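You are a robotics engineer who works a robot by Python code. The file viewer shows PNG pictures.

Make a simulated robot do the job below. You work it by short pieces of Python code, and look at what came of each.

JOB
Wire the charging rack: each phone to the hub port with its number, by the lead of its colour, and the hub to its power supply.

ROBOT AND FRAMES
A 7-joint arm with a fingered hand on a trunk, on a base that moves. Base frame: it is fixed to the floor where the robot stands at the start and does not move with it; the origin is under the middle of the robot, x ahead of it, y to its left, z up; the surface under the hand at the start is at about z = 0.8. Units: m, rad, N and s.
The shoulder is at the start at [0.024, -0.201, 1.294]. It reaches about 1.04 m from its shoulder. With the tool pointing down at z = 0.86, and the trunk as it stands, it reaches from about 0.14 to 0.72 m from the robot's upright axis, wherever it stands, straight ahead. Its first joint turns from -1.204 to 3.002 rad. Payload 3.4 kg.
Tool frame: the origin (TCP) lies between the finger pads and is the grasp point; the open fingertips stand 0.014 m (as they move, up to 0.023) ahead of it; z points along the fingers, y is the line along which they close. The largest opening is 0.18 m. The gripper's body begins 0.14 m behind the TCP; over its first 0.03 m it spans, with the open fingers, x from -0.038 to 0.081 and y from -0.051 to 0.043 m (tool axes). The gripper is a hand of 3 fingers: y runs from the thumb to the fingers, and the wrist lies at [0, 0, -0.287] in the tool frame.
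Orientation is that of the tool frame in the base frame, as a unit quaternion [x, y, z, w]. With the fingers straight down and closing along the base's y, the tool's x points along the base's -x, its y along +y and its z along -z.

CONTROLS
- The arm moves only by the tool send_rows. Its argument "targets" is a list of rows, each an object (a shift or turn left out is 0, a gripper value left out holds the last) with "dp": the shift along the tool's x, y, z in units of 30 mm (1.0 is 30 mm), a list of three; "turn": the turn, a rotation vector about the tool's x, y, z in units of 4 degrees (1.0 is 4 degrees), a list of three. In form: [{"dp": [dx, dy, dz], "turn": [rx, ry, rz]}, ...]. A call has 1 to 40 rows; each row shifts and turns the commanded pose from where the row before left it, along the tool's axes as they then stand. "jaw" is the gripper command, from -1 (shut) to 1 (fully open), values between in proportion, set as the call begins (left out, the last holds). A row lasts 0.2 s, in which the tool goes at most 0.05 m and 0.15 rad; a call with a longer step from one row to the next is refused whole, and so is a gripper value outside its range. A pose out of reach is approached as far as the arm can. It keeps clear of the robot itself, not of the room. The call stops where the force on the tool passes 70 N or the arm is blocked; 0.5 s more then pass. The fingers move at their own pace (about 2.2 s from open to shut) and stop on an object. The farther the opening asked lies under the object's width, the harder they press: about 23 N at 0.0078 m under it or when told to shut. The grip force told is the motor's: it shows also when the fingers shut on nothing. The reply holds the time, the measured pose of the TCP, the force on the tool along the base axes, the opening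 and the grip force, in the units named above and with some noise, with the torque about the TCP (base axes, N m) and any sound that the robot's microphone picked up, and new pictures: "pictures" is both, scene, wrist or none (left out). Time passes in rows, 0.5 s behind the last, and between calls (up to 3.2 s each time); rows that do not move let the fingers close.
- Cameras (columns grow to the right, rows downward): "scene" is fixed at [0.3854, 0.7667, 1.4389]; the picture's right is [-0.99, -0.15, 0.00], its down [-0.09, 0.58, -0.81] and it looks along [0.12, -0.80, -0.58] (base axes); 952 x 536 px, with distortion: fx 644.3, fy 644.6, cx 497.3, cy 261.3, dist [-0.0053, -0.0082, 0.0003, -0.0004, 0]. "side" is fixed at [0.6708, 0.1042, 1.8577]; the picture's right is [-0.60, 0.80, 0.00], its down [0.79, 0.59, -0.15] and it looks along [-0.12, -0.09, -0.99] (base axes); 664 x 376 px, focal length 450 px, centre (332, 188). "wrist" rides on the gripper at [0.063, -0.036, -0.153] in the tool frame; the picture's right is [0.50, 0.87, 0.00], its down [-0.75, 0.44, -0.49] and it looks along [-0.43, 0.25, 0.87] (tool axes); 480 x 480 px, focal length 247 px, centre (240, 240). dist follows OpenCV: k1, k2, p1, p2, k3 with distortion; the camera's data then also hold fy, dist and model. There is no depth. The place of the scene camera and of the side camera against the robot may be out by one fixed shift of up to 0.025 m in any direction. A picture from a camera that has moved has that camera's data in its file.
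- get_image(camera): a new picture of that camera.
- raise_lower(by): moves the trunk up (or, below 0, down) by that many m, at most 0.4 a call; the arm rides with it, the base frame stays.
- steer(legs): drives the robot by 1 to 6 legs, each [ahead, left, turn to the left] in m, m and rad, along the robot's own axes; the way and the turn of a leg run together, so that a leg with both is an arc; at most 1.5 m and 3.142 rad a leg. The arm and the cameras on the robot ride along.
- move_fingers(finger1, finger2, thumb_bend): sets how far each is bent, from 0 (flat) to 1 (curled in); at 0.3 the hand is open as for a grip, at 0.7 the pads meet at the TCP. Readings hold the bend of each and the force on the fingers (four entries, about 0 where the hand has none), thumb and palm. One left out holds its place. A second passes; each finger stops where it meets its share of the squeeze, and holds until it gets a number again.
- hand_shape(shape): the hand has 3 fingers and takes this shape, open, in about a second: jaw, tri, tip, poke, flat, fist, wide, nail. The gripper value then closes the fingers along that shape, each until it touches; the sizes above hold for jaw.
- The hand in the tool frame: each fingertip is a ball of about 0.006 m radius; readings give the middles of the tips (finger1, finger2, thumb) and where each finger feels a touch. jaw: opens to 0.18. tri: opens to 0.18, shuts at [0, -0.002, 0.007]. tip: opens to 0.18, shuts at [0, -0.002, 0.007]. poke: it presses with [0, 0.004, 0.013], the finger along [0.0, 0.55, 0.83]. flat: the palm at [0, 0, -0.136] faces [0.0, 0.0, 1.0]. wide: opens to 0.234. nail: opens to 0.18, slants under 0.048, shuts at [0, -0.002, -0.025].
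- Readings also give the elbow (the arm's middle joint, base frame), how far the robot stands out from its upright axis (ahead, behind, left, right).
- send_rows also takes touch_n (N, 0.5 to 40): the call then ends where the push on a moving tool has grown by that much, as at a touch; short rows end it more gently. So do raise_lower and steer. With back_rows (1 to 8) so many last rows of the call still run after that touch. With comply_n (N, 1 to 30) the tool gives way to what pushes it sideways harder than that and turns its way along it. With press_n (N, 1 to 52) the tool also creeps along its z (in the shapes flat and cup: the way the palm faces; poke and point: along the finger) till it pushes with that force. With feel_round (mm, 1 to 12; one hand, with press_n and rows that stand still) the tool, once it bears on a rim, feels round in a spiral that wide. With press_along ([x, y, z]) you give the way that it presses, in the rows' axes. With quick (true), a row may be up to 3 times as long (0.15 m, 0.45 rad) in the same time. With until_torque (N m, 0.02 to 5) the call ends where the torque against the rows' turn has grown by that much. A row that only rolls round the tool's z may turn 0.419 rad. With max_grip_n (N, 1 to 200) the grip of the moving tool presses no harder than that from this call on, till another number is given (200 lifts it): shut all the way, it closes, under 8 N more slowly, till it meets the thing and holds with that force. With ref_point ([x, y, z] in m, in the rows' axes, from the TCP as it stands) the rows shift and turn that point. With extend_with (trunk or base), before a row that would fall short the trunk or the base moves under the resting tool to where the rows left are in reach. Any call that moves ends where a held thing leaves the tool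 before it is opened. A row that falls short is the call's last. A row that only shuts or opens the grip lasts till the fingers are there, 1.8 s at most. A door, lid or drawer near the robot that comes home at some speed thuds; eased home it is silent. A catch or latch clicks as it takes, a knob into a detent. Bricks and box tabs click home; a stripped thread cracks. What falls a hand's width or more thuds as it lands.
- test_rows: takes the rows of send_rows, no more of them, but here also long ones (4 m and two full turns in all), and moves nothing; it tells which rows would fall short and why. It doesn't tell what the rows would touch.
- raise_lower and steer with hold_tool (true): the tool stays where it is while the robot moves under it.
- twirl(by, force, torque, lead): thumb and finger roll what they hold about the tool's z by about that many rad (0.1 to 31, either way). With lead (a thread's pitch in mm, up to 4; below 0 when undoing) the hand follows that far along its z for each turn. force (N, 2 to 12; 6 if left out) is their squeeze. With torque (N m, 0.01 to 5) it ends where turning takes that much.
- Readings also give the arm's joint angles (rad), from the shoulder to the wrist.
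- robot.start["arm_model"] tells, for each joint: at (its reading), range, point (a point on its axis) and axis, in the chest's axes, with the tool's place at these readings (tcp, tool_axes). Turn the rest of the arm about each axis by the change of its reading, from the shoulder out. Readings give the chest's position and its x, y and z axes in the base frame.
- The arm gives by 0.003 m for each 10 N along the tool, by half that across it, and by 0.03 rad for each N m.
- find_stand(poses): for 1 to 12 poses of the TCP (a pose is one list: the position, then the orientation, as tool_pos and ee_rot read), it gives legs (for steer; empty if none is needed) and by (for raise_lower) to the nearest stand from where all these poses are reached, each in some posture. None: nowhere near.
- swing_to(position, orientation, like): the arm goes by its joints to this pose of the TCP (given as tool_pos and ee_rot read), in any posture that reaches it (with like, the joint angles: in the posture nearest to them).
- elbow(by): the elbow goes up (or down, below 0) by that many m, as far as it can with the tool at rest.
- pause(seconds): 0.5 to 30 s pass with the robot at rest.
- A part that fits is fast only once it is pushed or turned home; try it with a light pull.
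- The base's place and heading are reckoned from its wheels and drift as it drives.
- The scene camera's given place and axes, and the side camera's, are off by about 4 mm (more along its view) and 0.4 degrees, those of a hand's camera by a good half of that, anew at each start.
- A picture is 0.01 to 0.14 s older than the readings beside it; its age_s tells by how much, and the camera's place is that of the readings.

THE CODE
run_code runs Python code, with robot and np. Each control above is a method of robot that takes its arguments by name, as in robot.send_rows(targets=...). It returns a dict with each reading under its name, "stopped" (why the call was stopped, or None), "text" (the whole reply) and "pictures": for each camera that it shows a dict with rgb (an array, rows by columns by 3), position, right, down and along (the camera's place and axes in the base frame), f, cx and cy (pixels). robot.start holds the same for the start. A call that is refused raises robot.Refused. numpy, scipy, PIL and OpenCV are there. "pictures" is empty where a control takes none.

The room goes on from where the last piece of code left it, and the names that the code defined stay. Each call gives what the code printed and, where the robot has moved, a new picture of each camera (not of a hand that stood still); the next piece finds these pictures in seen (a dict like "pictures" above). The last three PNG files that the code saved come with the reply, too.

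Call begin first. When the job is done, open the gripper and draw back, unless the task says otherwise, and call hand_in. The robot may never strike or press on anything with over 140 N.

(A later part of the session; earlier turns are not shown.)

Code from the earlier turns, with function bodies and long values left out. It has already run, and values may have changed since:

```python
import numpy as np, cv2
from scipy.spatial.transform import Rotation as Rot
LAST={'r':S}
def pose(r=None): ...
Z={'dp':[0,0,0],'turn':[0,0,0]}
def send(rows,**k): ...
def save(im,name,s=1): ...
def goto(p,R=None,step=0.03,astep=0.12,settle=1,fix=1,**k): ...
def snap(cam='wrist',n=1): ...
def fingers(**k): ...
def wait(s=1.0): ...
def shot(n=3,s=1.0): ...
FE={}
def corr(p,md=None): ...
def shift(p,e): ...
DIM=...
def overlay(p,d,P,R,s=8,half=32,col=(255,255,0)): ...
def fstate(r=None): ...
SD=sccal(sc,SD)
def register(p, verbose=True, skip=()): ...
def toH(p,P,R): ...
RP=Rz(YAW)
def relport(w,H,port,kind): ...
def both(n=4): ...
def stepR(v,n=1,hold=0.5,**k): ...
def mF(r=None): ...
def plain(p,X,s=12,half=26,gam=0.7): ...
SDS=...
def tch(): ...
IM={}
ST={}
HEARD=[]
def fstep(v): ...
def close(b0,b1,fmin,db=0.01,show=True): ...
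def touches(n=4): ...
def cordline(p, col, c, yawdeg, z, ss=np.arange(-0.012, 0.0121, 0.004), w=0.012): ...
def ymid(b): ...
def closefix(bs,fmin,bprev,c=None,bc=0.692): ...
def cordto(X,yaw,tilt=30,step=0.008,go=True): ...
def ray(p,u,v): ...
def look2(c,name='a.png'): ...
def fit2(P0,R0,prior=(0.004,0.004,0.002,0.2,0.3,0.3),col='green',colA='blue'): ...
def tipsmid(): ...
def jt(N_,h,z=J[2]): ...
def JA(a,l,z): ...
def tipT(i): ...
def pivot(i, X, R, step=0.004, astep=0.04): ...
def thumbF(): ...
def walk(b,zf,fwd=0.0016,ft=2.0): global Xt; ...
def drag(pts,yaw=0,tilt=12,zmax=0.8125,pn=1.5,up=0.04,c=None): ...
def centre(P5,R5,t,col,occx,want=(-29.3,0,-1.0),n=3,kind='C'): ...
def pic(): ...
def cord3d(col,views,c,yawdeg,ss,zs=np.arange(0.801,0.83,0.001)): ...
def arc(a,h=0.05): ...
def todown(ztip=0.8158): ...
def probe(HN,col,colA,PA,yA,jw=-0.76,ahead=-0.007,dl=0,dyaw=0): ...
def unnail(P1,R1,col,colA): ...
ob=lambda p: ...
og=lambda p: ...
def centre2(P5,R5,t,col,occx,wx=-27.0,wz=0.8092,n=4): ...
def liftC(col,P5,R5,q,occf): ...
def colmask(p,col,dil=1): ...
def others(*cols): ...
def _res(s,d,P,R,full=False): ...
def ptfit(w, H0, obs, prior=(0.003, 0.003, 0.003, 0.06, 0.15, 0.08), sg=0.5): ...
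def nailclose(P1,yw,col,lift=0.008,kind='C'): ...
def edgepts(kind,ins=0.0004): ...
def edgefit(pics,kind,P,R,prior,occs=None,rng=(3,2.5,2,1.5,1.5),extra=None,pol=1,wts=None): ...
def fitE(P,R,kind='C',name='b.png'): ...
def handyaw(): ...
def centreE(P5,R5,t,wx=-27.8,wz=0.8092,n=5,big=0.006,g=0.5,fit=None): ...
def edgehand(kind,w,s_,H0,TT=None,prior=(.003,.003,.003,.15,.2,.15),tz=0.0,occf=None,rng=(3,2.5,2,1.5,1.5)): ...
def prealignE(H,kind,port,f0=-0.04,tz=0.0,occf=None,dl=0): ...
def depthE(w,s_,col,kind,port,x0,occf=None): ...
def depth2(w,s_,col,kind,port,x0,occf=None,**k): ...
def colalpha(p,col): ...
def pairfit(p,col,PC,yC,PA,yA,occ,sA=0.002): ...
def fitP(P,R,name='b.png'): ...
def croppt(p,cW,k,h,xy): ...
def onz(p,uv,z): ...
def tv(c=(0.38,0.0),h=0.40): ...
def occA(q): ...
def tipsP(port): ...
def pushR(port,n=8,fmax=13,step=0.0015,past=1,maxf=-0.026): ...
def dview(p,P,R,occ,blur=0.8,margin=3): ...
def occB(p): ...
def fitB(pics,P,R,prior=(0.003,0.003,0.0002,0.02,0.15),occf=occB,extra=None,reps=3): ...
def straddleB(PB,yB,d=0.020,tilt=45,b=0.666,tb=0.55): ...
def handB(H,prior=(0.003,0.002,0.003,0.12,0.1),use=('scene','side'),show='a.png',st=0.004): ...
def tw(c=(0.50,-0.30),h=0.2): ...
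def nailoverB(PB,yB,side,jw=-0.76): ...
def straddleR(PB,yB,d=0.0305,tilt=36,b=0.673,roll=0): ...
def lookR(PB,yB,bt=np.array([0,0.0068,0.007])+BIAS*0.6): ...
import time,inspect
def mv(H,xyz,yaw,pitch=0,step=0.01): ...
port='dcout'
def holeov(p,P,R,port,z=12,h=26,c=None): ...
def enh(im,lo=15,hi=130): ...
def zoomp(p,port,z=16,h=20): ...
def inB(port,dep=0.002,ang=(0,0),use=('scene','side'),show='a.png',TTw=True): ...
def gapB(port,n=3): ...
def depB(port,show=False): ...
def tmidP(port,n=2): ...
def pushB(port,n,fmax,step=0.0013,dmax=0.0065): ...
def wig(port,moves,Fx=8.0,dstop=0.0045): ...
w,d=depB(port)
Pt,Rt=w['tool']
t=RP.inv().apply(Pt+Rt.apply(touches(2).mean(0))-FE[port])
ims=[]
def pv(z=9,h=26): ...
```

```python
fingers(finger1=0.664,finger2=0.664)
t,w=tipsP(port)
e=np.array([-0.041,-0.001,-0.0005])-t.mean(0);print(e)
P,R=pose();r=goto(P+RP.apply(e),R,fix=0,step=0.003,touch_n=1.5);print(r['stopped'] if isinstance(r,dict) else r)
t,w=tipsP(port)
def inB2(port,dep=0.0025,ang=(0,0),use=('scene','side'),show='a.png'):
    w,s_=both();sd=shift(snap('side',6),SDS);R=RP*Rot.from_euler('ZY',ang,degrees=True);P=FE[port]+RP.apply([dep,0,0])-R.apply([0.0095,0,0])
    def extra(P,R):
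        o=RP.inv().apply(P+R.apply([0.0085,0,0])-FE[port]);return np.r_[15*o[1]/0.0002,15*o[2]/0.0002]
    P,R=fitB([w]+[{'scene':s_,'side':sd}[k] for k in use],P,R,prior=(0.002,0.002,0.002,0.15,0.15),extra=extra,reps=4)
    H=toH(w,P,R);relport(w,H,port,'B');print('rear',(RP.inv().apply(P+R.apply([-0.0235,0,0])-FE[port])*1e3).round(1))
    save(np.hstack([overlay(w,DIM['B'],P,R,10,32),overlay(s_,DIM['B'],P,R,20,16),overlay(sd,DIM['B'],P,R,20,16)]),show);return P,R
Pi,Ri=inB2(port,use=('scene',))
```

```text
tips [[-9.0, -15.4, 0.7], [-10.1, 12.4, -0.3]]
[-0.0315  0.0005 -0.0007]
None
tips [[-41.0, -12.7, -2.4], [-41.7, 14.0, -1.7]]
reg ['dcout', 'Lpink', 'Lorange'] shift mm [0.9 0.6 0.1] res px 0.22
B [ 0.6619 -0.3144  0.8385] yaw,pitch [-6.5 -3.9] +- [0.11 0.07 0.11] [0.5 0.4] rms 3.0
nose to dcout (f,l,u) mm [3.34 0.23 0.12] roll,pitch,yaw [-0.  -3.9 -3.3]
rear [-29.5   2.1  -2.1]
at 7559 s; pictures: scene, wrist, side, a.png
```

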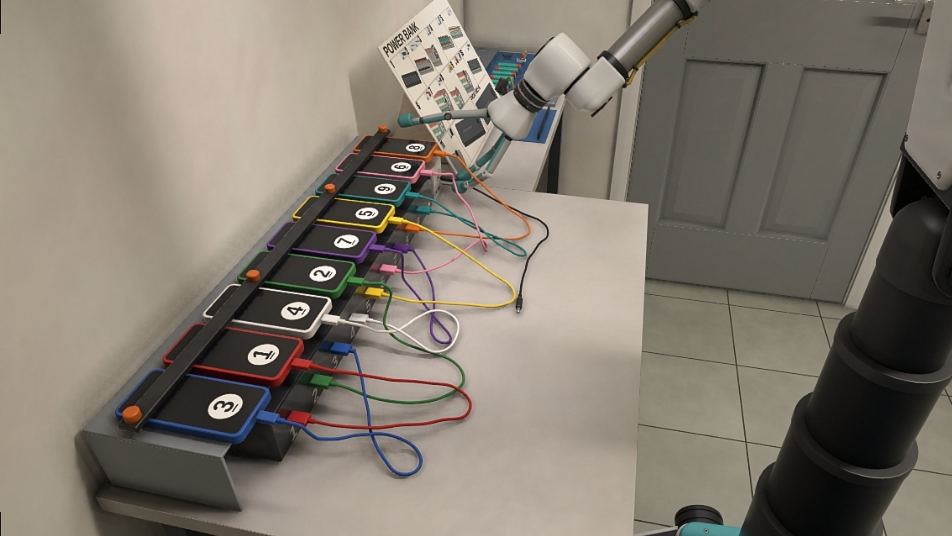

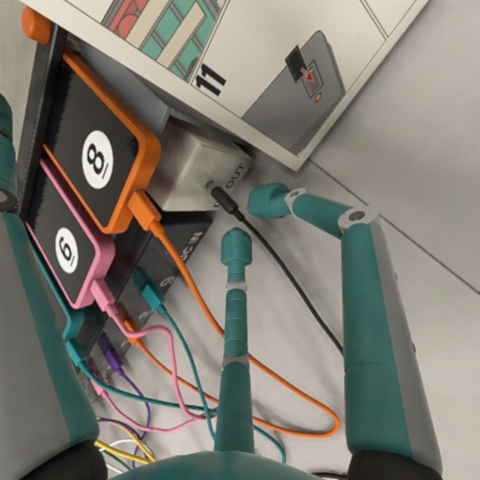

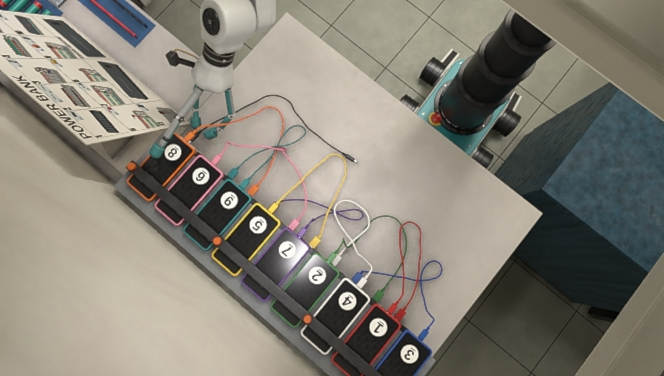

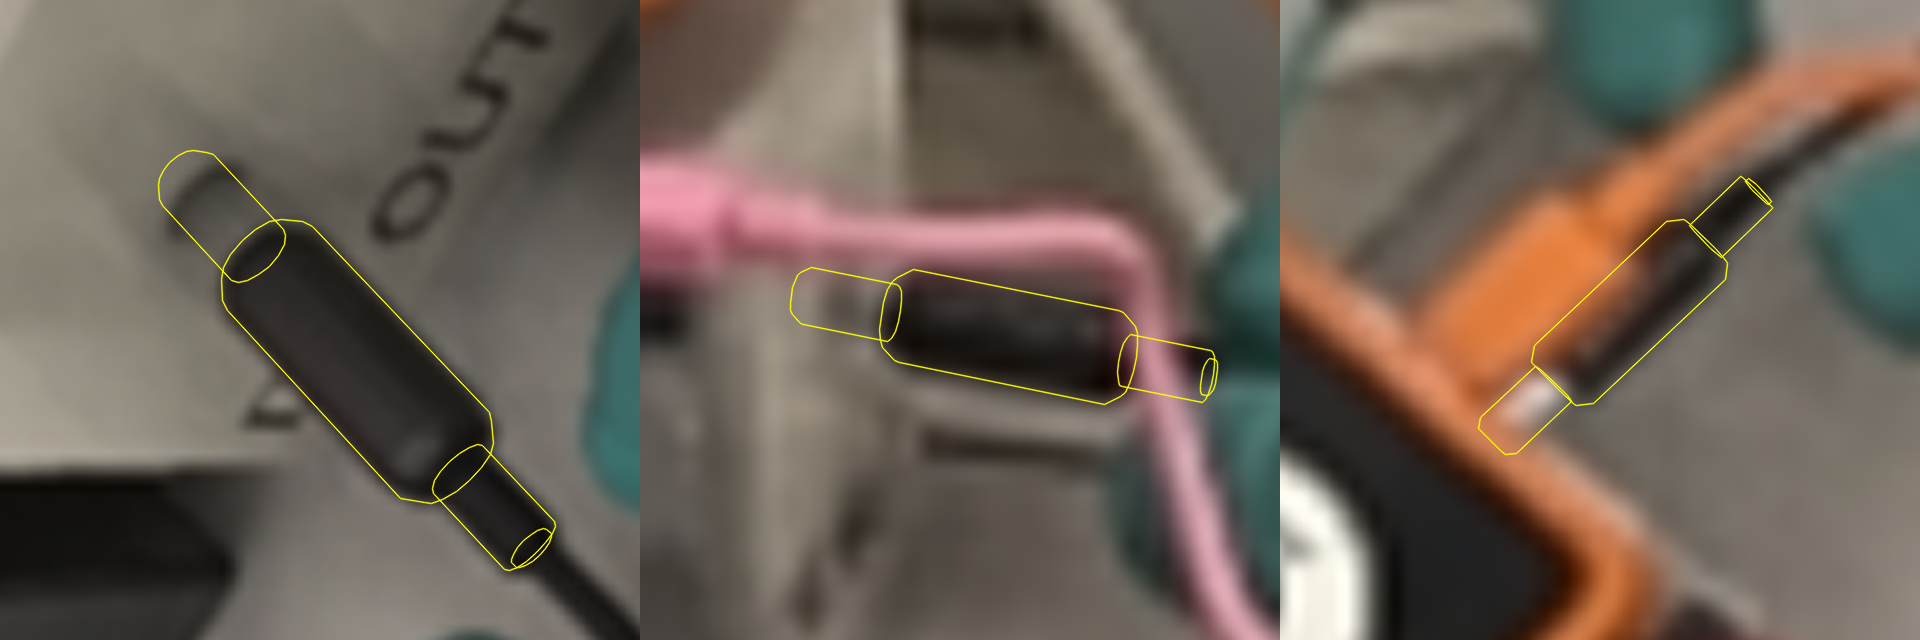

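```python
def tipsN(port,n=1):
    w=register(corr(shot(2,0.5)),False);Pt,Rt=w['tool'];T=np.array(LAST['r']['fingertips'])[:2];return RP.inv().apply(Pt+Rt.apply(T)-FE[port]),w
def tipsgo(port,X,bt,n=4,tol=0.0007):
    for i in range(n):
        w=register(corr(shot(2,0.6)),False);Pt,Rt=w['tool'];t=RP.inv().apply(Pt+Rt.apply(bt)-FE[port]);e=X-t;print('  mid',(t*1e3).round(1))
        if np.abs(e).max()<tol or i==n-1: break
        stepR(e*(0.9 if i==0 else 0.6),hold=0)
    return w
fingers(finger1=0.678,finger2=0.678);fstate()
X=RP.inv().apply(Pi+Ri.apply([-0.0295,0,0])-FE[port])+[0,-0.001,0.0007];print(X)
bt=np.array([-0.0003,0.0032,0.0072])
w=tipsgo(port,X,bt);ST['F0']=mF(wait(0.8))
ims=[enh(plain(w,FE[port]+RP.apply([-0.026,0,0]),9,26),10,170)]
for b in [0.686,0.693]:
    close(b,b,1);ims.append(enh(plain(register(corr(shot(2,0.5)),False),FE[port]+RP.apply([-0.026,0,0]),9,26),10,170))
    if min(LAST['r']['finger forces'][:2])>1: break
fstate();tch();save(np.hstack(ims),'a.png')
```

```text
tips [[12.1, 6.5, 6.4], [-10.7, 5.8, 6.7], [0.1, -137.4, -14.4]] f 0.0 0.0 0.0 g 0.0 w 0.1322 F [0.13, -0.09, 0.01] z 0.8475
[-0.0355  0.0014 -0.0018]
  mid [-37.9   0.7   0.9]
  mid [-35.2   1.1  -1.5]
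0.686 [[9.9, 5.5, 7.4], [-9.7, 4.9, 6.9]] [0.0, 0.0] [0.68, 0.68] [0.836  0.8365]
0.693 [[7.3, 4.1, 6.7], [-8.0, 3.7, 6.9]] [2.6, 2.2] [0.69, 0.69] [0.8373 0.8372]
tips [[7.2, 4.0, 5.7], [-7.8, 3.8, 6.0], [0.1, -137.4, -14.4]] f 2.8 2.3 0.0 g 1.9 w 0.1287 F [-0.33, -0.31, -0.09] z 0.8451
   touch [[2.7, 2.0, 5.8], [-3.0, 4.0, 5.4]] below centre [-1.1 -0.4] tip z [0.8381 0.8378]
at 7567 s; pictures: scene, wrist, side, a.png
```

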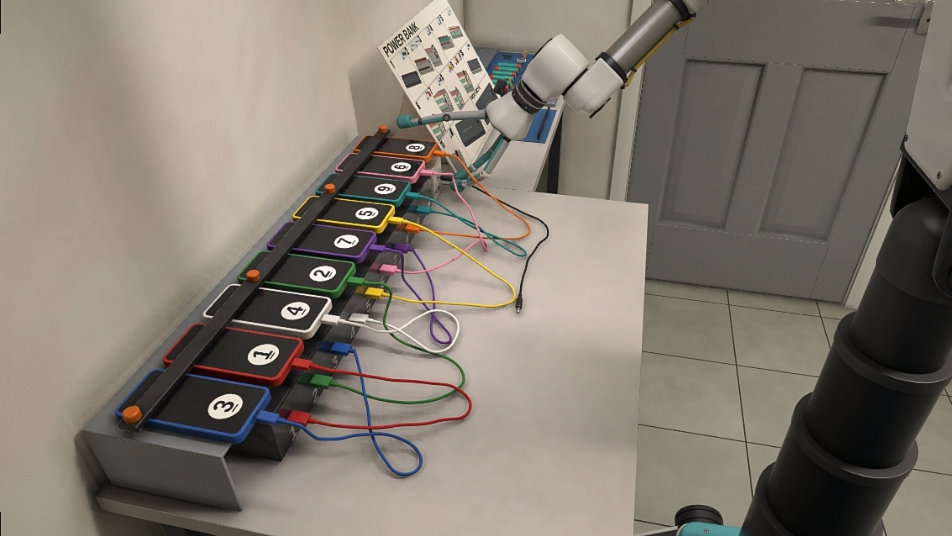

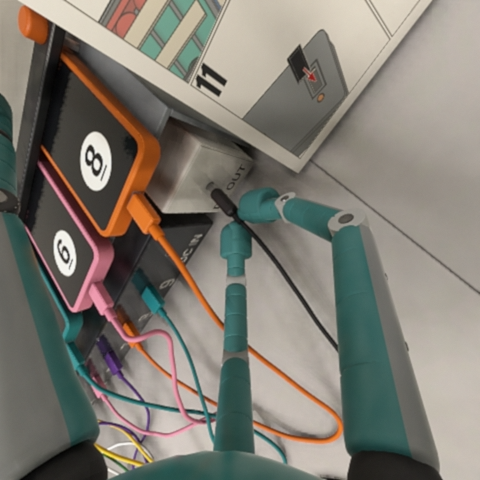

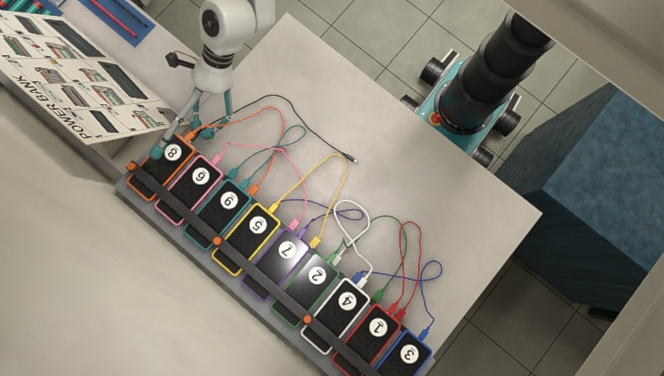

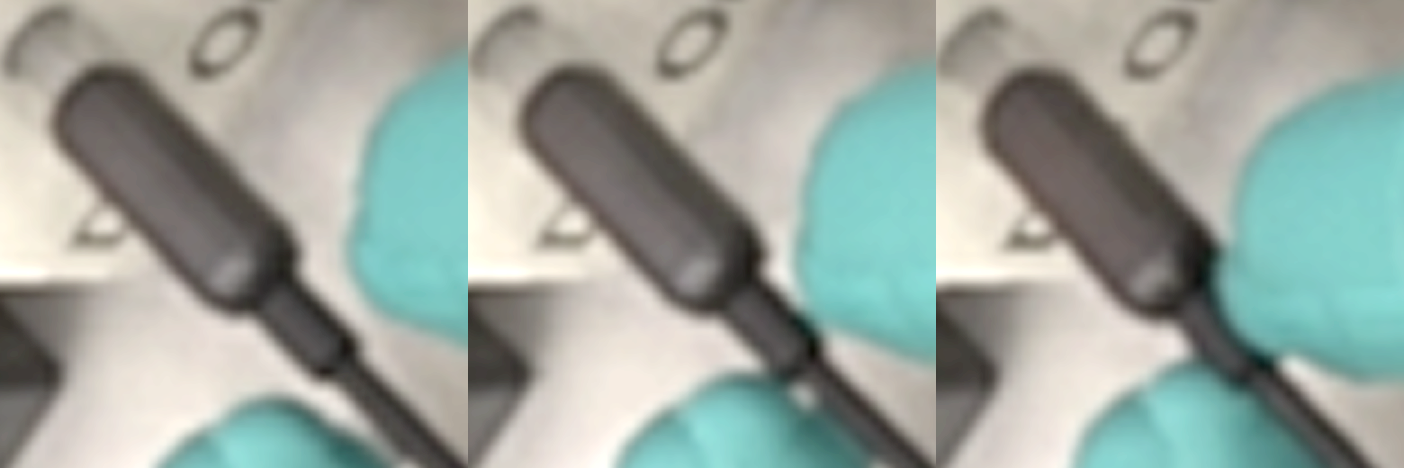

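```python
send([Z],max_grip_n=24);close(0.70,0.70,1);fstate()
if min(LAST['r']['finger forces'][:2])<3.8: close(0.706,0.706,1);fstate()
tch()
for i in range(3):
    t,w=tmidP(port);print('touch mid',(t*1e3).round(1))
    e=np.array([0,-0.0010,0.0008])-t;e[0]=0
    if np.abs(e).max()<0.0007: break
    F=fstep(e*0.7+[0.0004,0,0])
Pi,Ri=inB2(port,dep=0.0033,use=('scene',));fstate()
```

```text
0.7 [[7.2, 3.0, 9.4], [-5.1, 4.3, 9.0]] [5.5, 4.2] [0.69, 0.69] [0.8349 0.8343]
tips [[7.2, 3.0, 9.4], [-5.1, 4.3, 9.0], [0.1, -137.4, -14.4]] f 5.5 4.2 0.0 g 4.6 w 0.1286 F [-2.0, -0.24, -0.01] z 0.8441
   touch [[4.5, 0.8, 8.7], [-1.6, 3.2, 7.2]] below centre [-1.8 -2.2] tip z [0.8348 0.8344]
touch mid [-34.   -0.6  -2.3]
  F [-2.2 -0.7 -0.6] [5.7, 3.8]
touch mid [-34.3  -0.1   0.9]
  F [-2.9 -0.2 -0.6] [5.3, 3.8]
touch mid [-34.9  -1.7  -0.9]
  F [-3.1 -0.9 -0.8] [5.9, 3.8]
reg ['Lpink', 'Lorange'] shift mm [-0.1  0.7  1.3] res px 0.01
B [ 0.6622 -0.3147  0.8395] yaw,pitch [-5.2  3.4] +- [0.12 0.07 0.11] [0.6 0.4] rms 2.7
nose to dcout (f,l,u) mm [ 3.66  0.14 -0.03] roll,pitch,yaw [-0.   3.4 -2. ]
rear [-29.3   1.3   1.9]
tips [[7.1, 4.2, 9.1], [-5.1, 4.3, 9.0], [0.1, -137.4, -14.4]] f 5.8 4.0 0.0 g 5.2 w 0.1292 F [-3.42, -0.6, -0.16] z 0.8476
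at 7580 s; pictures: scene, wrist, side, a.png
```

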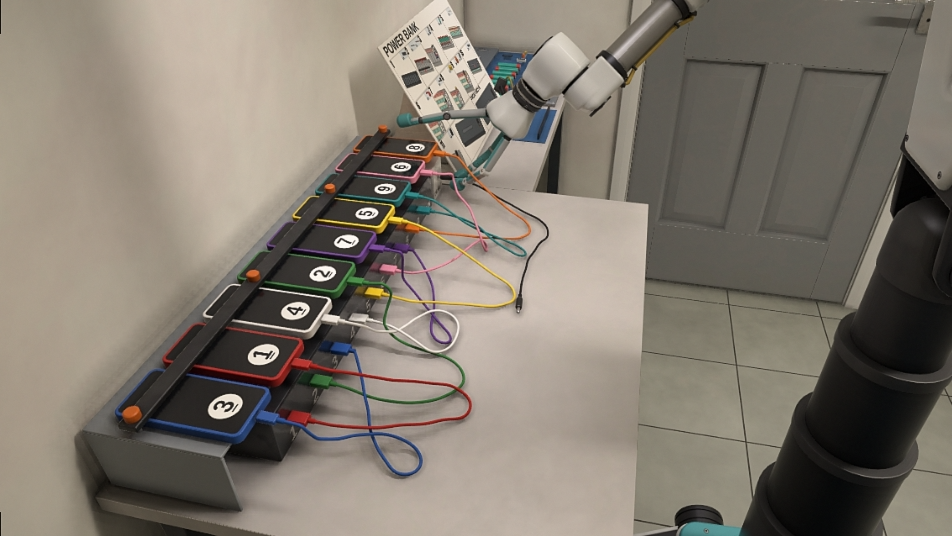

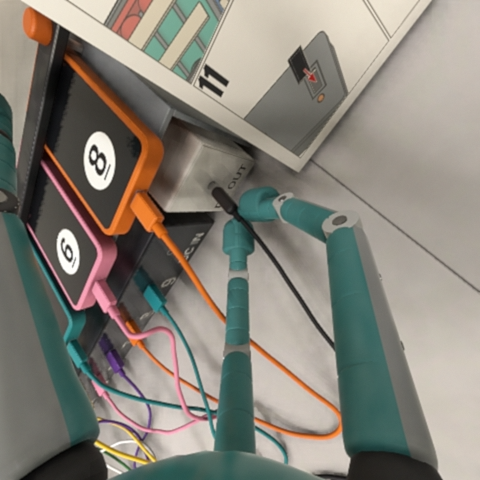

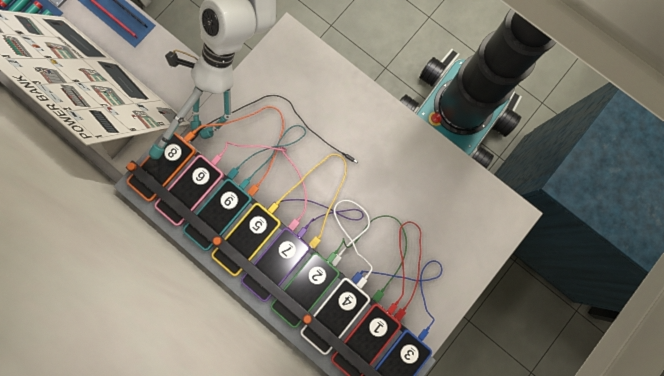

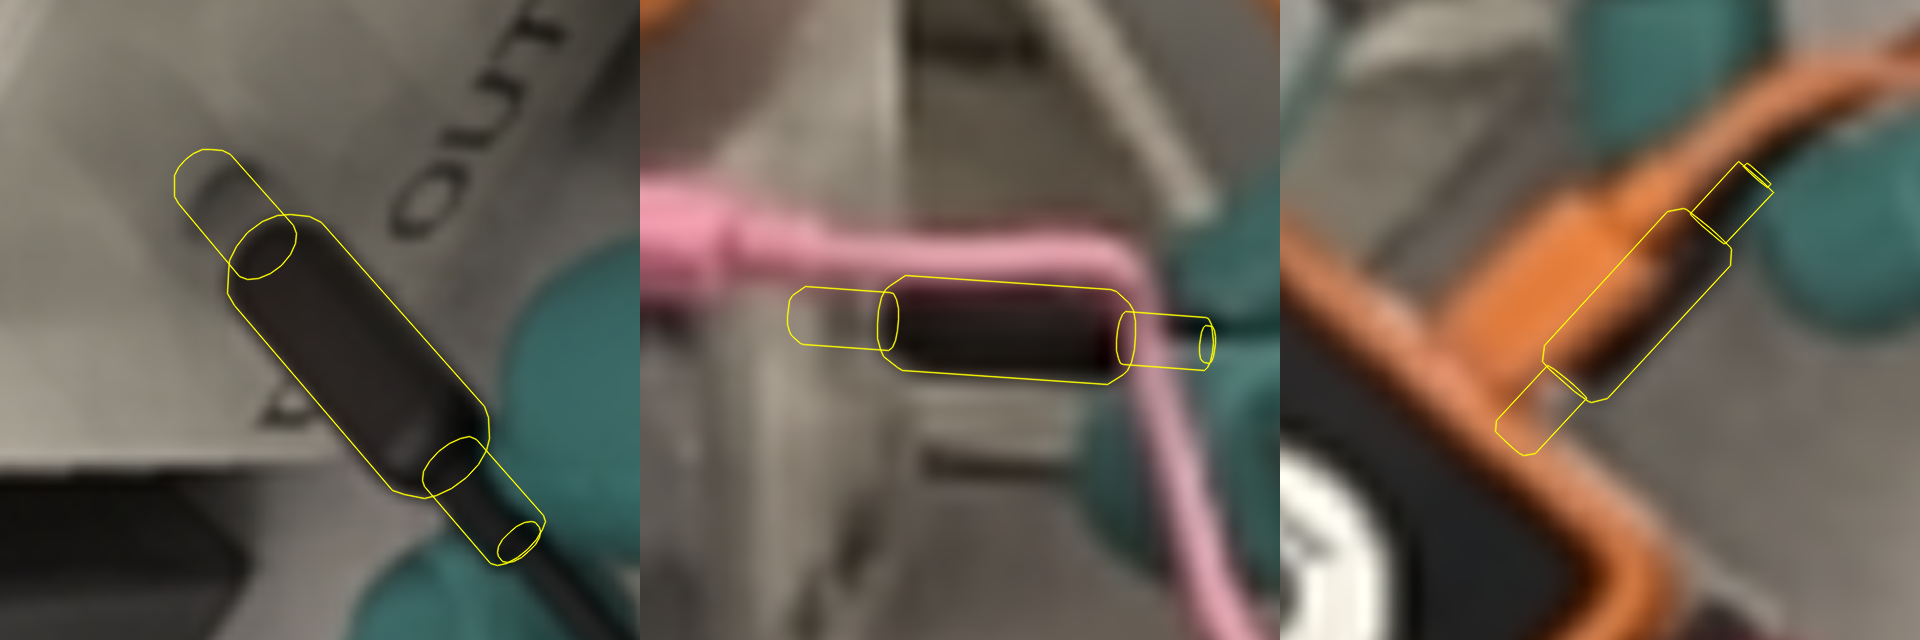

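```python
F=fstep(np.array([-0.0015,0,-0.0015]))
fingers(finger1=0.69,finger2=0.69);fingers(finger1=0.68,finger2=0.68);fstate()
Pi,Ri=inB2(port,dep=0.0033,use=('scene',),show='b.png')
X=RP.inv().apply(Pi+Ri.apply([-0.0295,0,0])-FE[port])+[0,-0.001,0.0020];print(X)
w=tipsgo(port,X,bt,tol=0.0005);ST['F0']=mF(wait(0.8))
close(0.686,0.686,1);ims=[enh(plain(register(corr(shot(2,0.5)),False),FE[port]+RP.apply([-0.026,0,0]),12,26),10,170)]
close(0.696,0.696,1);ims.append(enh(plain(register(corr(shot(2,0.5)),False),FE[port]+RP.apply([-0.026,0,0]),12,26),10,170))
fstate();tch();save(np.hstack(ims),'a.png')
```

```text
F [-1.  -0.6 -0.2] [4.8, 3.3]
tips [[8.9, 5.4, 8.5], [-8.7, 6.0, 8.5], [0.1, -137.4, -14.4]] f 0.0 0.1 0.0 g 0.0 w 0.131 F [0.1, 0.21, 0.25] z 0.8459
reg ['dcout', 'Lpink', 'Lorange'] shift mm [1.3 1.3 1.5] res px 0.20
B [ 0.6617 -0.3144  0.8394] yaw,pitch [-7.7  2.1] +- [0.12 0.07 0.11] [0.6 0.3] rms 2.9
nose to dcout (f,l,u) mm [3.12 0.02 0.04] roll,pitch,yaw [ 0.   2.1 -4.5]
rear [-29.8   2.6   1.3]
[-0.0357  0.0021  0.0035]
  mid [-37.4   2.8  -0.7]
  mid [-34.8   0.3   3.4]
  mid [-35.7   2.8   4.6]
  mid [-36.3   1.6   2.8]
0.686 [[10.4, 5.7, 7.4], [-8.7, 6.0, 8.5]] [0.1, 0.0] [0.68, 0.68] [0.8402 0.8389]
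0.696 [[8.0, 5.0, 8.6], [-8.0, 5.2, 7.4]] [3.0, 2.2] [0.69, 0.69] [0.8396 0.8403]
tips [[8.0, 5.0, 8.6], [-8.0, 5.2, 7.4], [0.1, -137.4, -14.4]] f 3.0 2.4 0.0 g 3.0 w 0.1299 F [-0.28, -0.17, 0.03] z 0.8495
   touch [[4.0, 3.0, 9.1], [-3.0, 4.6, 6.8]] below centre [-0.8 -0.9] tip z [0.8398 0.8404]
at 7593 s; pictures: scene, wrist, side, b.png, a.png
```

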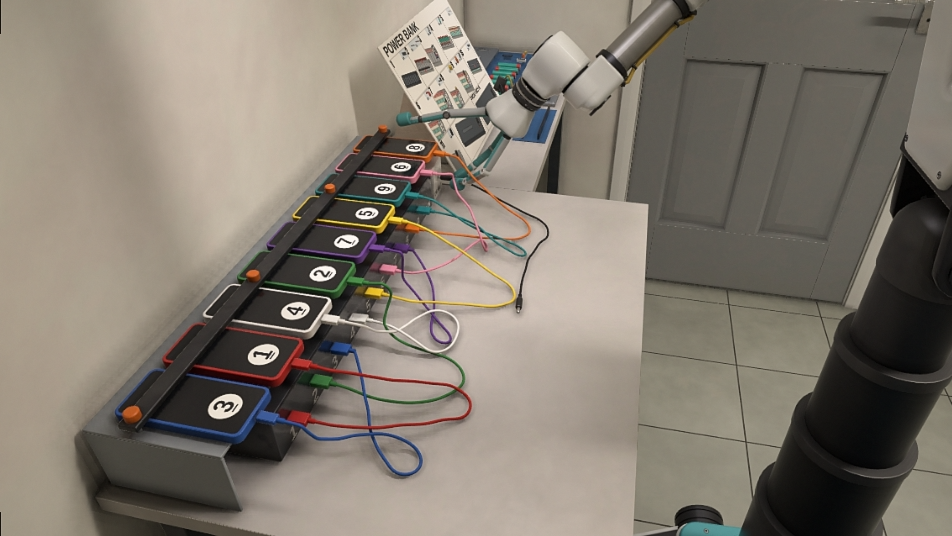

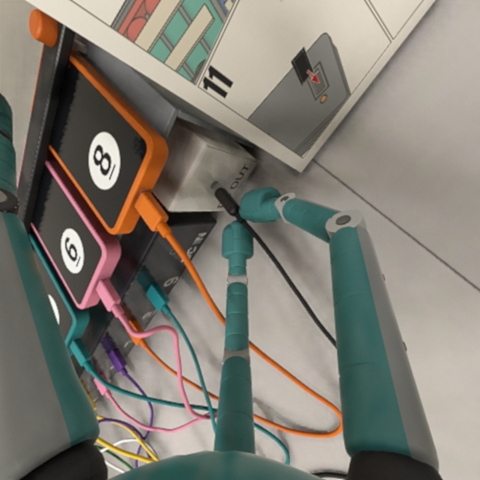

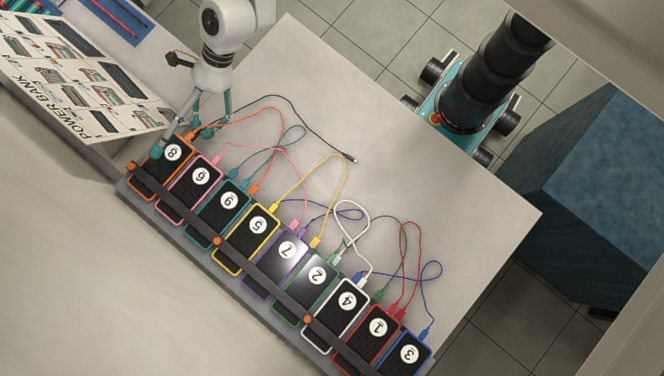

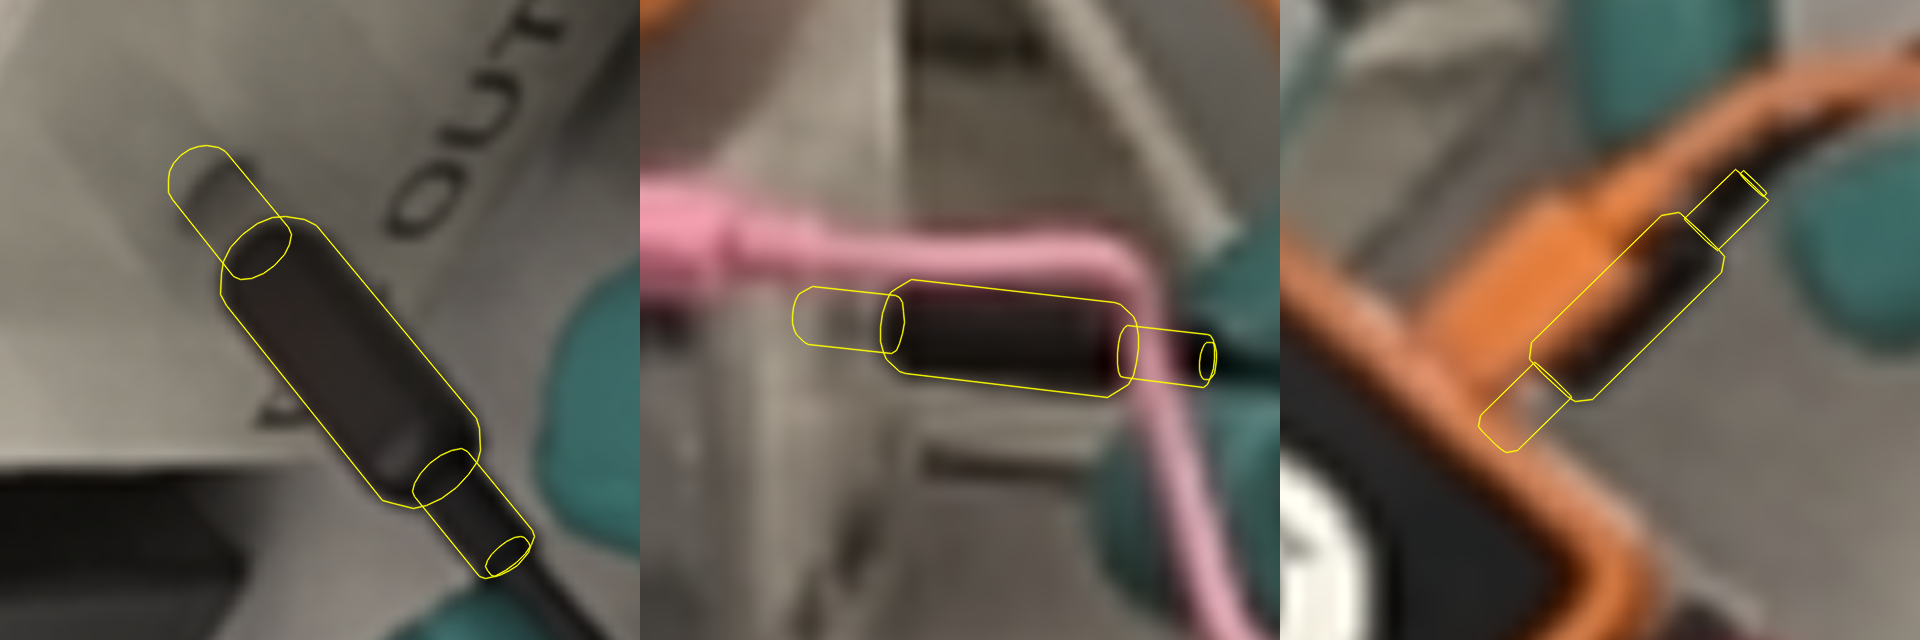

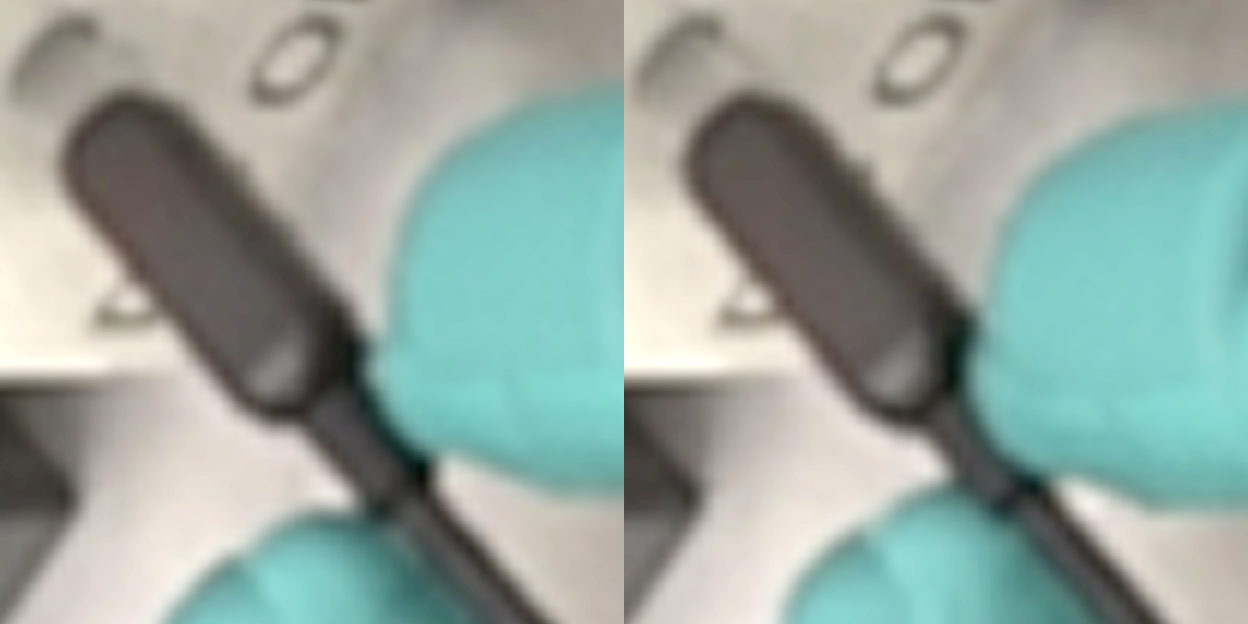

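```python
def stB(port,P,R,use=('scene',)):
    w=register(corr(shot(2,0.5)),False);pics=[w]+[shift(snap(k,3),{'scene':SD,'side':SDS}[k]) for k in use]
    def extra(P,R):
        o=RP.inv().apply(P+R.apply([0.007,0,0])-FE[port]);return np.r_[15*o[1]/0.0002,15*o[2]/0.0002]
    import io,contextlib
    with contextlib.redirect_stdout(io.StringIO()): P,R=fitB(pics,P,R,prior=(0.002,0.002,0.002,0.1,0.1),extra=extra,reps=3)
    d=RP.inv().apply(P+R.apply([0.0095,0,0])-FE[port])[0];rr=RP.inv().apply(P+R.apply([-0.0235,0,0])-FE[port])
    Pt,Rt=w['tool'];t=R.inv().apply(Pt+Rt.apply(np.array(LAST['r']['fingertips'])[:2])-P)
    print('    depth %.1f'%(d*1e3),'rear',(rr*1e3).round(1),'tips/plug',(t*1e3).round(1).tolist());IM['st']=pics;return P,R,d,rr,t
def pushS(port,P,R,n,fmax,step=0.0013,past=1,use=('scene',)):
    P,R,d,rr,t=stB(port,P,R,use);n0=len(HEARD);sn=None
    for i in range(n):
        F=fstep(np.array([step,np.clip(-0.5*rr[1],-0.0012,0.0012),np.clip(-0.5*rr[2],-0.001,0.001)+0.00015]));P,R,d,rr,t=stB(port,P,R,use)
        if len(HEARD)>n0 and sn is None: sn=i
        if (sn is not None and i>=sn+past) or F[0]<-fmax or t[:,0].mean()>-0.0235 or abs(t[:,2].mean())>0.0042 or np.abs(rr[1:]).max()>0.005: break
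    save(np.hstack([overlay(IM['st'][0],DIM['B'],P,R,10,32)]+[overlay(p,DIM['B'],P,R,20,16) for p in IM['st'][1:]]),'a.png');print(HEARD[n0:]);return P,R
t0=time.time();Pi,Ri=pushS(port,Pi,Ri,6,9);print(time.time()-t0)
```

```text
depth 3.0 rear [-29.8   2.7   1.4] tips/plug [[-29.3, -10.1, -0.9], [-32.4, 5.6, -0.4]]
  F [-1.5  0.1 -0.6] [3.4, 2.6]
    depth 3.1 rear [-29.8   2.2   0.6] tips/plug [[-29.4, -10.0, -0.7], [-32.6, 5.5, -0.5]]
  F [-3.1  0.1 -0.5] [3.5, 2.7]
    depth 3.2 rear [-29.8   0.9   0.1] tips/plug [[-28.4, -10.7, 0.6], [-30.8, 5.1, 1.1]]
  F [-1.2  0.1  0.1] [3.0, 3.0]
    depth 3.4 rear [-29.6   1.1   1.4] tips/plug [[-23.0, -12.3, 2.0], [-26.0, 6.5, 2.4]]
  F [1.4 0.2 0.2] [5.7, 5.8]
    depth 2.7 rear [-30.3   0.3  -2.3] tips/plug [[-24.9, -11.1, 1.7], [-25.9, 6.5, 3.3]]
  F [-0.8  0.3 -0.2] [5.6, 5.8]
    depth 2.8 rear [-30.2   1.1  -1.5] tips/plug [[-24.3, -11.8, 1.3], [-25.1, 5.8, 1.9]]
  F [-1.7  0.5 -0.4] [5.5, 5.9]
    depth 2.9 rear [-30.1   0.4  -0.7] tips/plug [[-24.4, -10.8, 1.9], [-24.2, 6.5, 3.1]]
[]
68.505126953125
at 7605 s; pictures: scene, wrist, side, a.png
```

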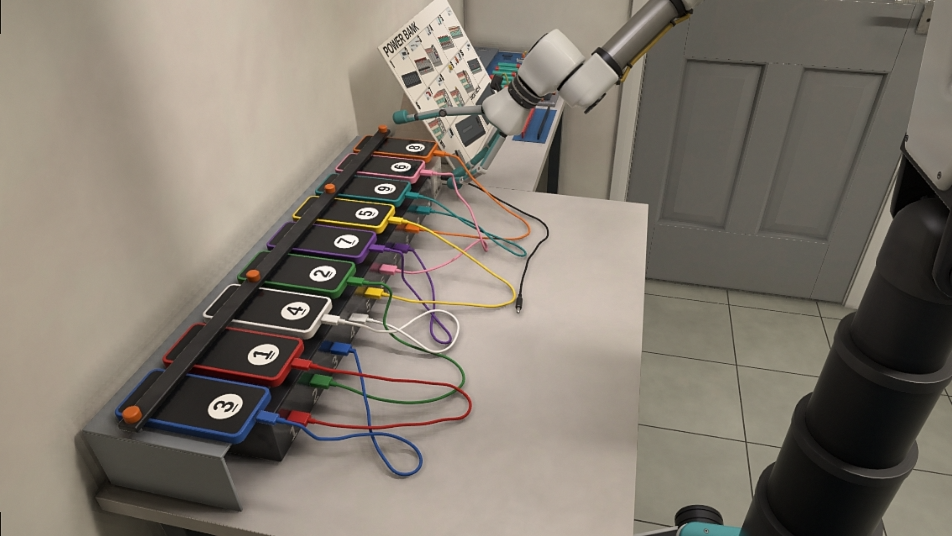

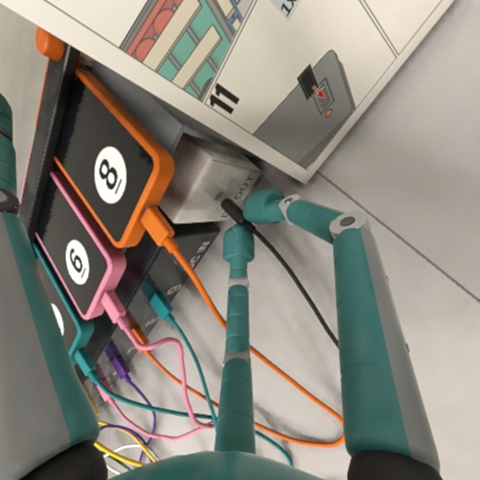

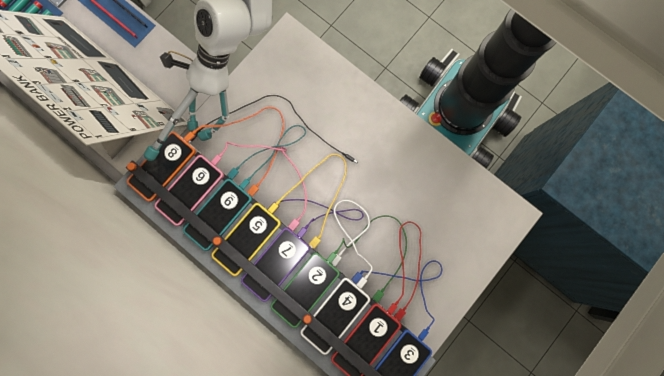

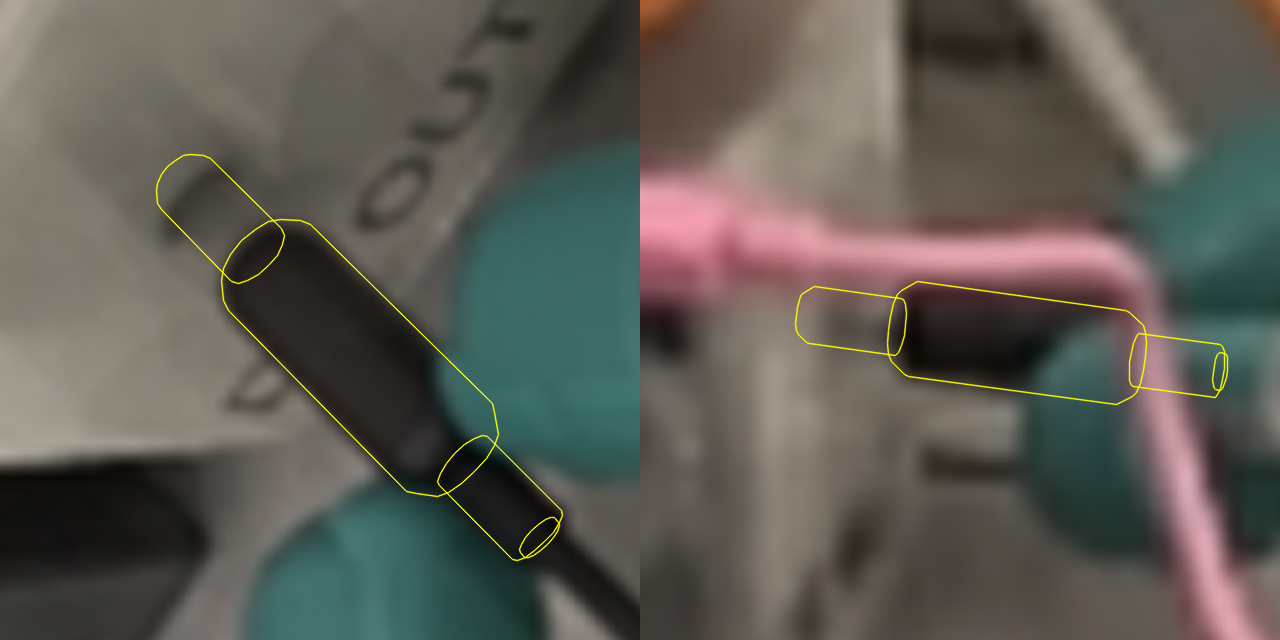

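```python
tch();F=fstep(np.array([-0.001,0,-0.0008]))
send([Z],max_grip_n=50)
for b in [0.706,0.716]:
    close(b,b,1);fstate();print((mF(wait(0.5))-ST['F0']).round(1))
    if min(LAST['r']['finger forces'][:2])>11: break
tch();Pi,Ri,d,rr,t=stB(port,Pi,Ri);save(np.hstack([overlay(IM['st'][0],DIM['B'],Pi,Ri,10,32),overlay(IM['st'][1],DIM['B'],Pi,Ri,20,16)]),'a.png')
```

```text
   touch [[4.0, 7.1, 7.9], [-6.1, 7.9, 8.1]] below centre [-0.7  1.2] tip z [0.8401 0.8413]
  F [-0.2  0.4 -0.3] [5.4, 5.8]
0.706 [[6.2, 3.9, 9.5], [-8.6, 3.8, 9.1]] [7.6, 7.6] [0.69, 0.68] [0.8406 0.8409]
tips [[6.2, 3.9, 9.5], [-8.6, 3.8, 9.1], [0.1, -137.4, -14.4]] f 7.6 7.6 0.1 g 7.5 w 0.1298 F [0.22, 0.0, 0.01] z 0.8504
[-0.2 -0.1 -0.3]
0.716 [[8.8, 2.0, 6.3], [-6.9, 2.6, 7.4]] [10.1, 10.4] [0.69, 0.7] [0.8444 0.843 ]
tips [[8.8, 2.0, 6.3], [-6.9, 2.6, 7.4], [0.1, -137.4, -14.4]] f 10.1 10.4 0.0 g 10.0 w 0.1273 F [-0.38, 0.24, 0.26] z 0.8505
[-0.7  0.3 -0.2]
   touch [[4.7, 1.5, 6.8], [-4.7, 3.2, 6.8]] below centre [ 0.1 -0.1] tip z [0.8444 0.8425]
    depth 3.0 rear [-30.   -1.2   0.5] tips/plug [[-21.8, -10.1, 5.0], [-21.4, 5.6, 3.0]]
at 7613 s; pictures: scene, wrist, side, a.png
```

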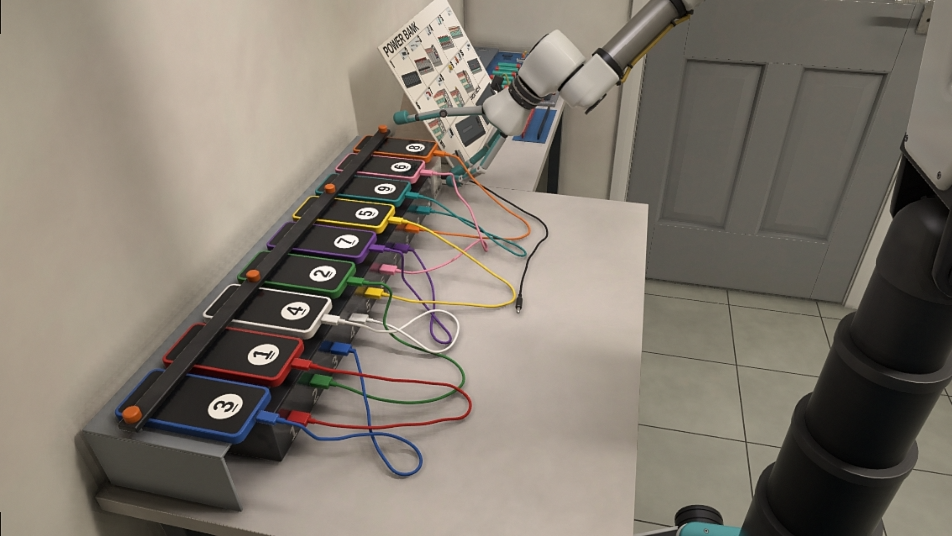

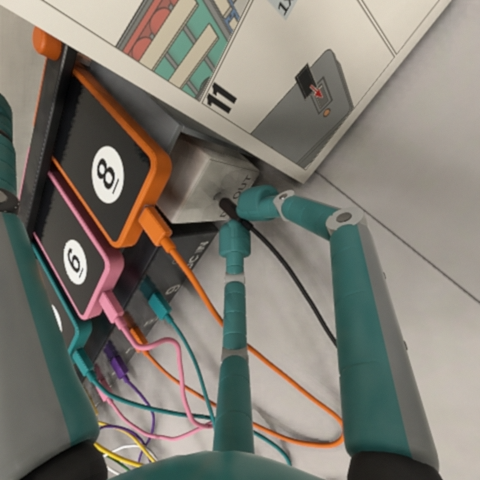

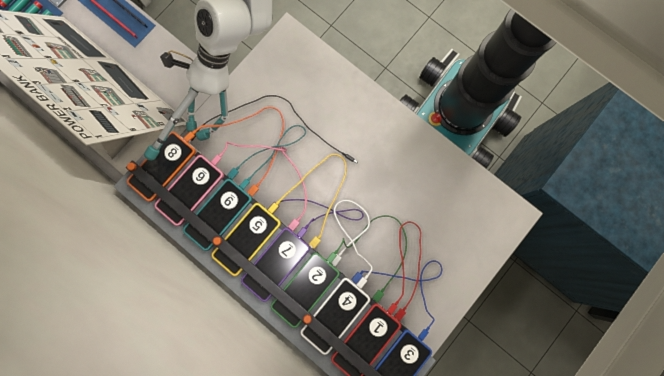

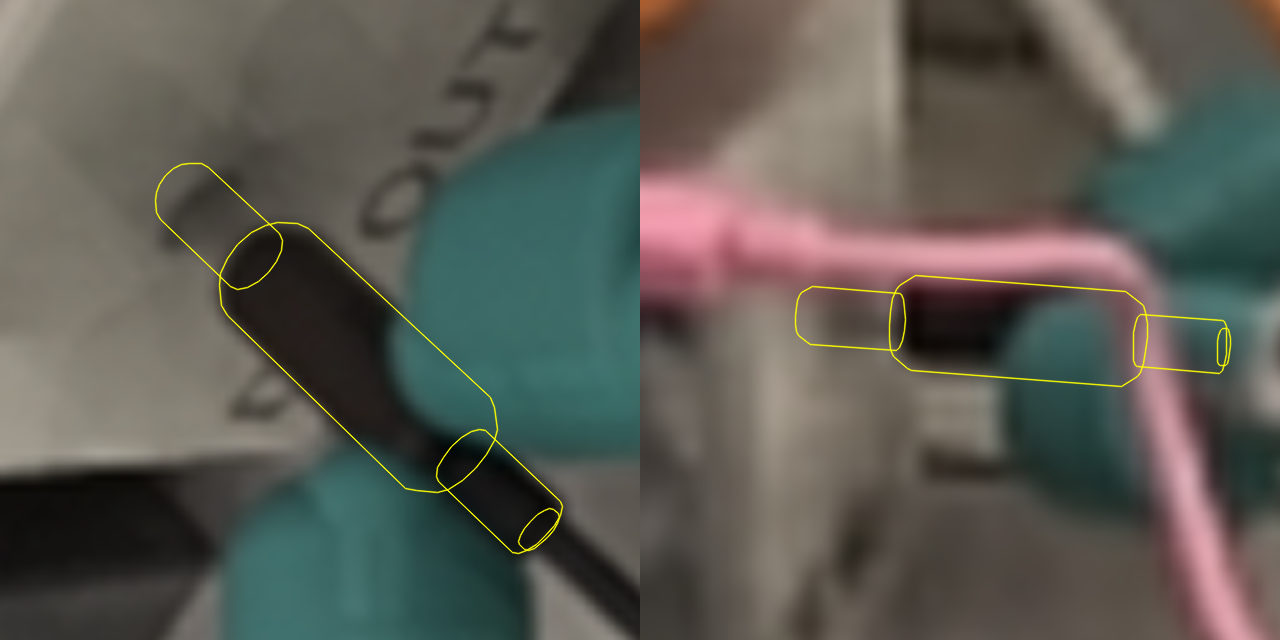

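```python
def centreB(port,tg=(-0.001,0.0008),n=3,fx=0.0002):
    for i in range(n):
        t,w=tmidP(port);print('touch mid',(t*1e3).round(1))
        e=np.r_[0,tg]-t;e[0]=0
        if np.abs(e).max()<0.0008: break
        F=fstep(e*0.75+[fx,0,0])
centreB(port,(-0.001,-0.0005),2)
for b in [0.726,0.736]:
    close(b,b,1);fstate();print((mF(wait(0.5))-ST['F0']).round(1))
    if min(LAST['r']['finger forces'][:2])>12.5: break
tch();centreB(port,n=3)
save(pv(12),'a.png');fstate()
```

```text
touch mid [-28.2  -2.3   5. ]
  F [ 0.1 -0.3 -0.2] [11.3, 11.1]
touch mid [-29.   -2.5  -0.8]
  F [-0.  -0.5  0.4] [11.4, 11.1]
0.726 [[8.4, 3.2, 6.3], [-5.7, 2.6, 7.2]] [11.9, 11.8] [0.69, 0.7] [0.8397 0.8393]
tips [[8.4, 3.2, 6.3], [-5.7, 2.6, 7.2], [0.1, -137.4, -14.4]] f 11.9 11.8 0.1 g 12.0 w 0.128 F [-1.2, -0.36, 0.24] z 0.8466
[-0.7  0.3 -0.1]
0.736 [[11.6, 1.9, 7.4], [-5.4, 4.0, 5.8]] [10.4, 10.0] [0.69, 0.7] [0.8397 0.8394]
tips [[11.6, 1.9, 7.4], [-5.4, 4.0, 5.8], [0.1, -137.4, -14.4]] f 10.4 10.0 0.1 g 10.0 w 0.1264 F [-1.18, -0.2, 0.2] z 0.8465
[-0.8 -0.5 -0.6]
   touch [[7.9, 0.7, 7.0], [-1.6, 3.1, 5.1]] below centre [-1.   0.7] tip z [0.8392 0.8407]
touch mid [-28.1  -3.8   1. ]
  F [-2.  -2.1  0. ] [11.2, 9.3]
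touch mid [-27.6  -3.1   1.2]
  F [-1.6 -1.7 -0.1] [11.3, 9.3]
touch mid [-28.9  -2.4   0.8]
  F [-2.9 -2.2 -0.2] [11.4, 9.3]
depth 1.5
tips [[13.4, 1.6, 6.6], [-3.1, 2.5, 4.2], [0.1, -137.4, -14.4]] f 11.1 9.4 0.0 g 10.2 w 0.1276 F [-2.71, -2.28, 0.4] z 0.8464
at 7632 s; pictures: scene, wrist, side, a.png
```

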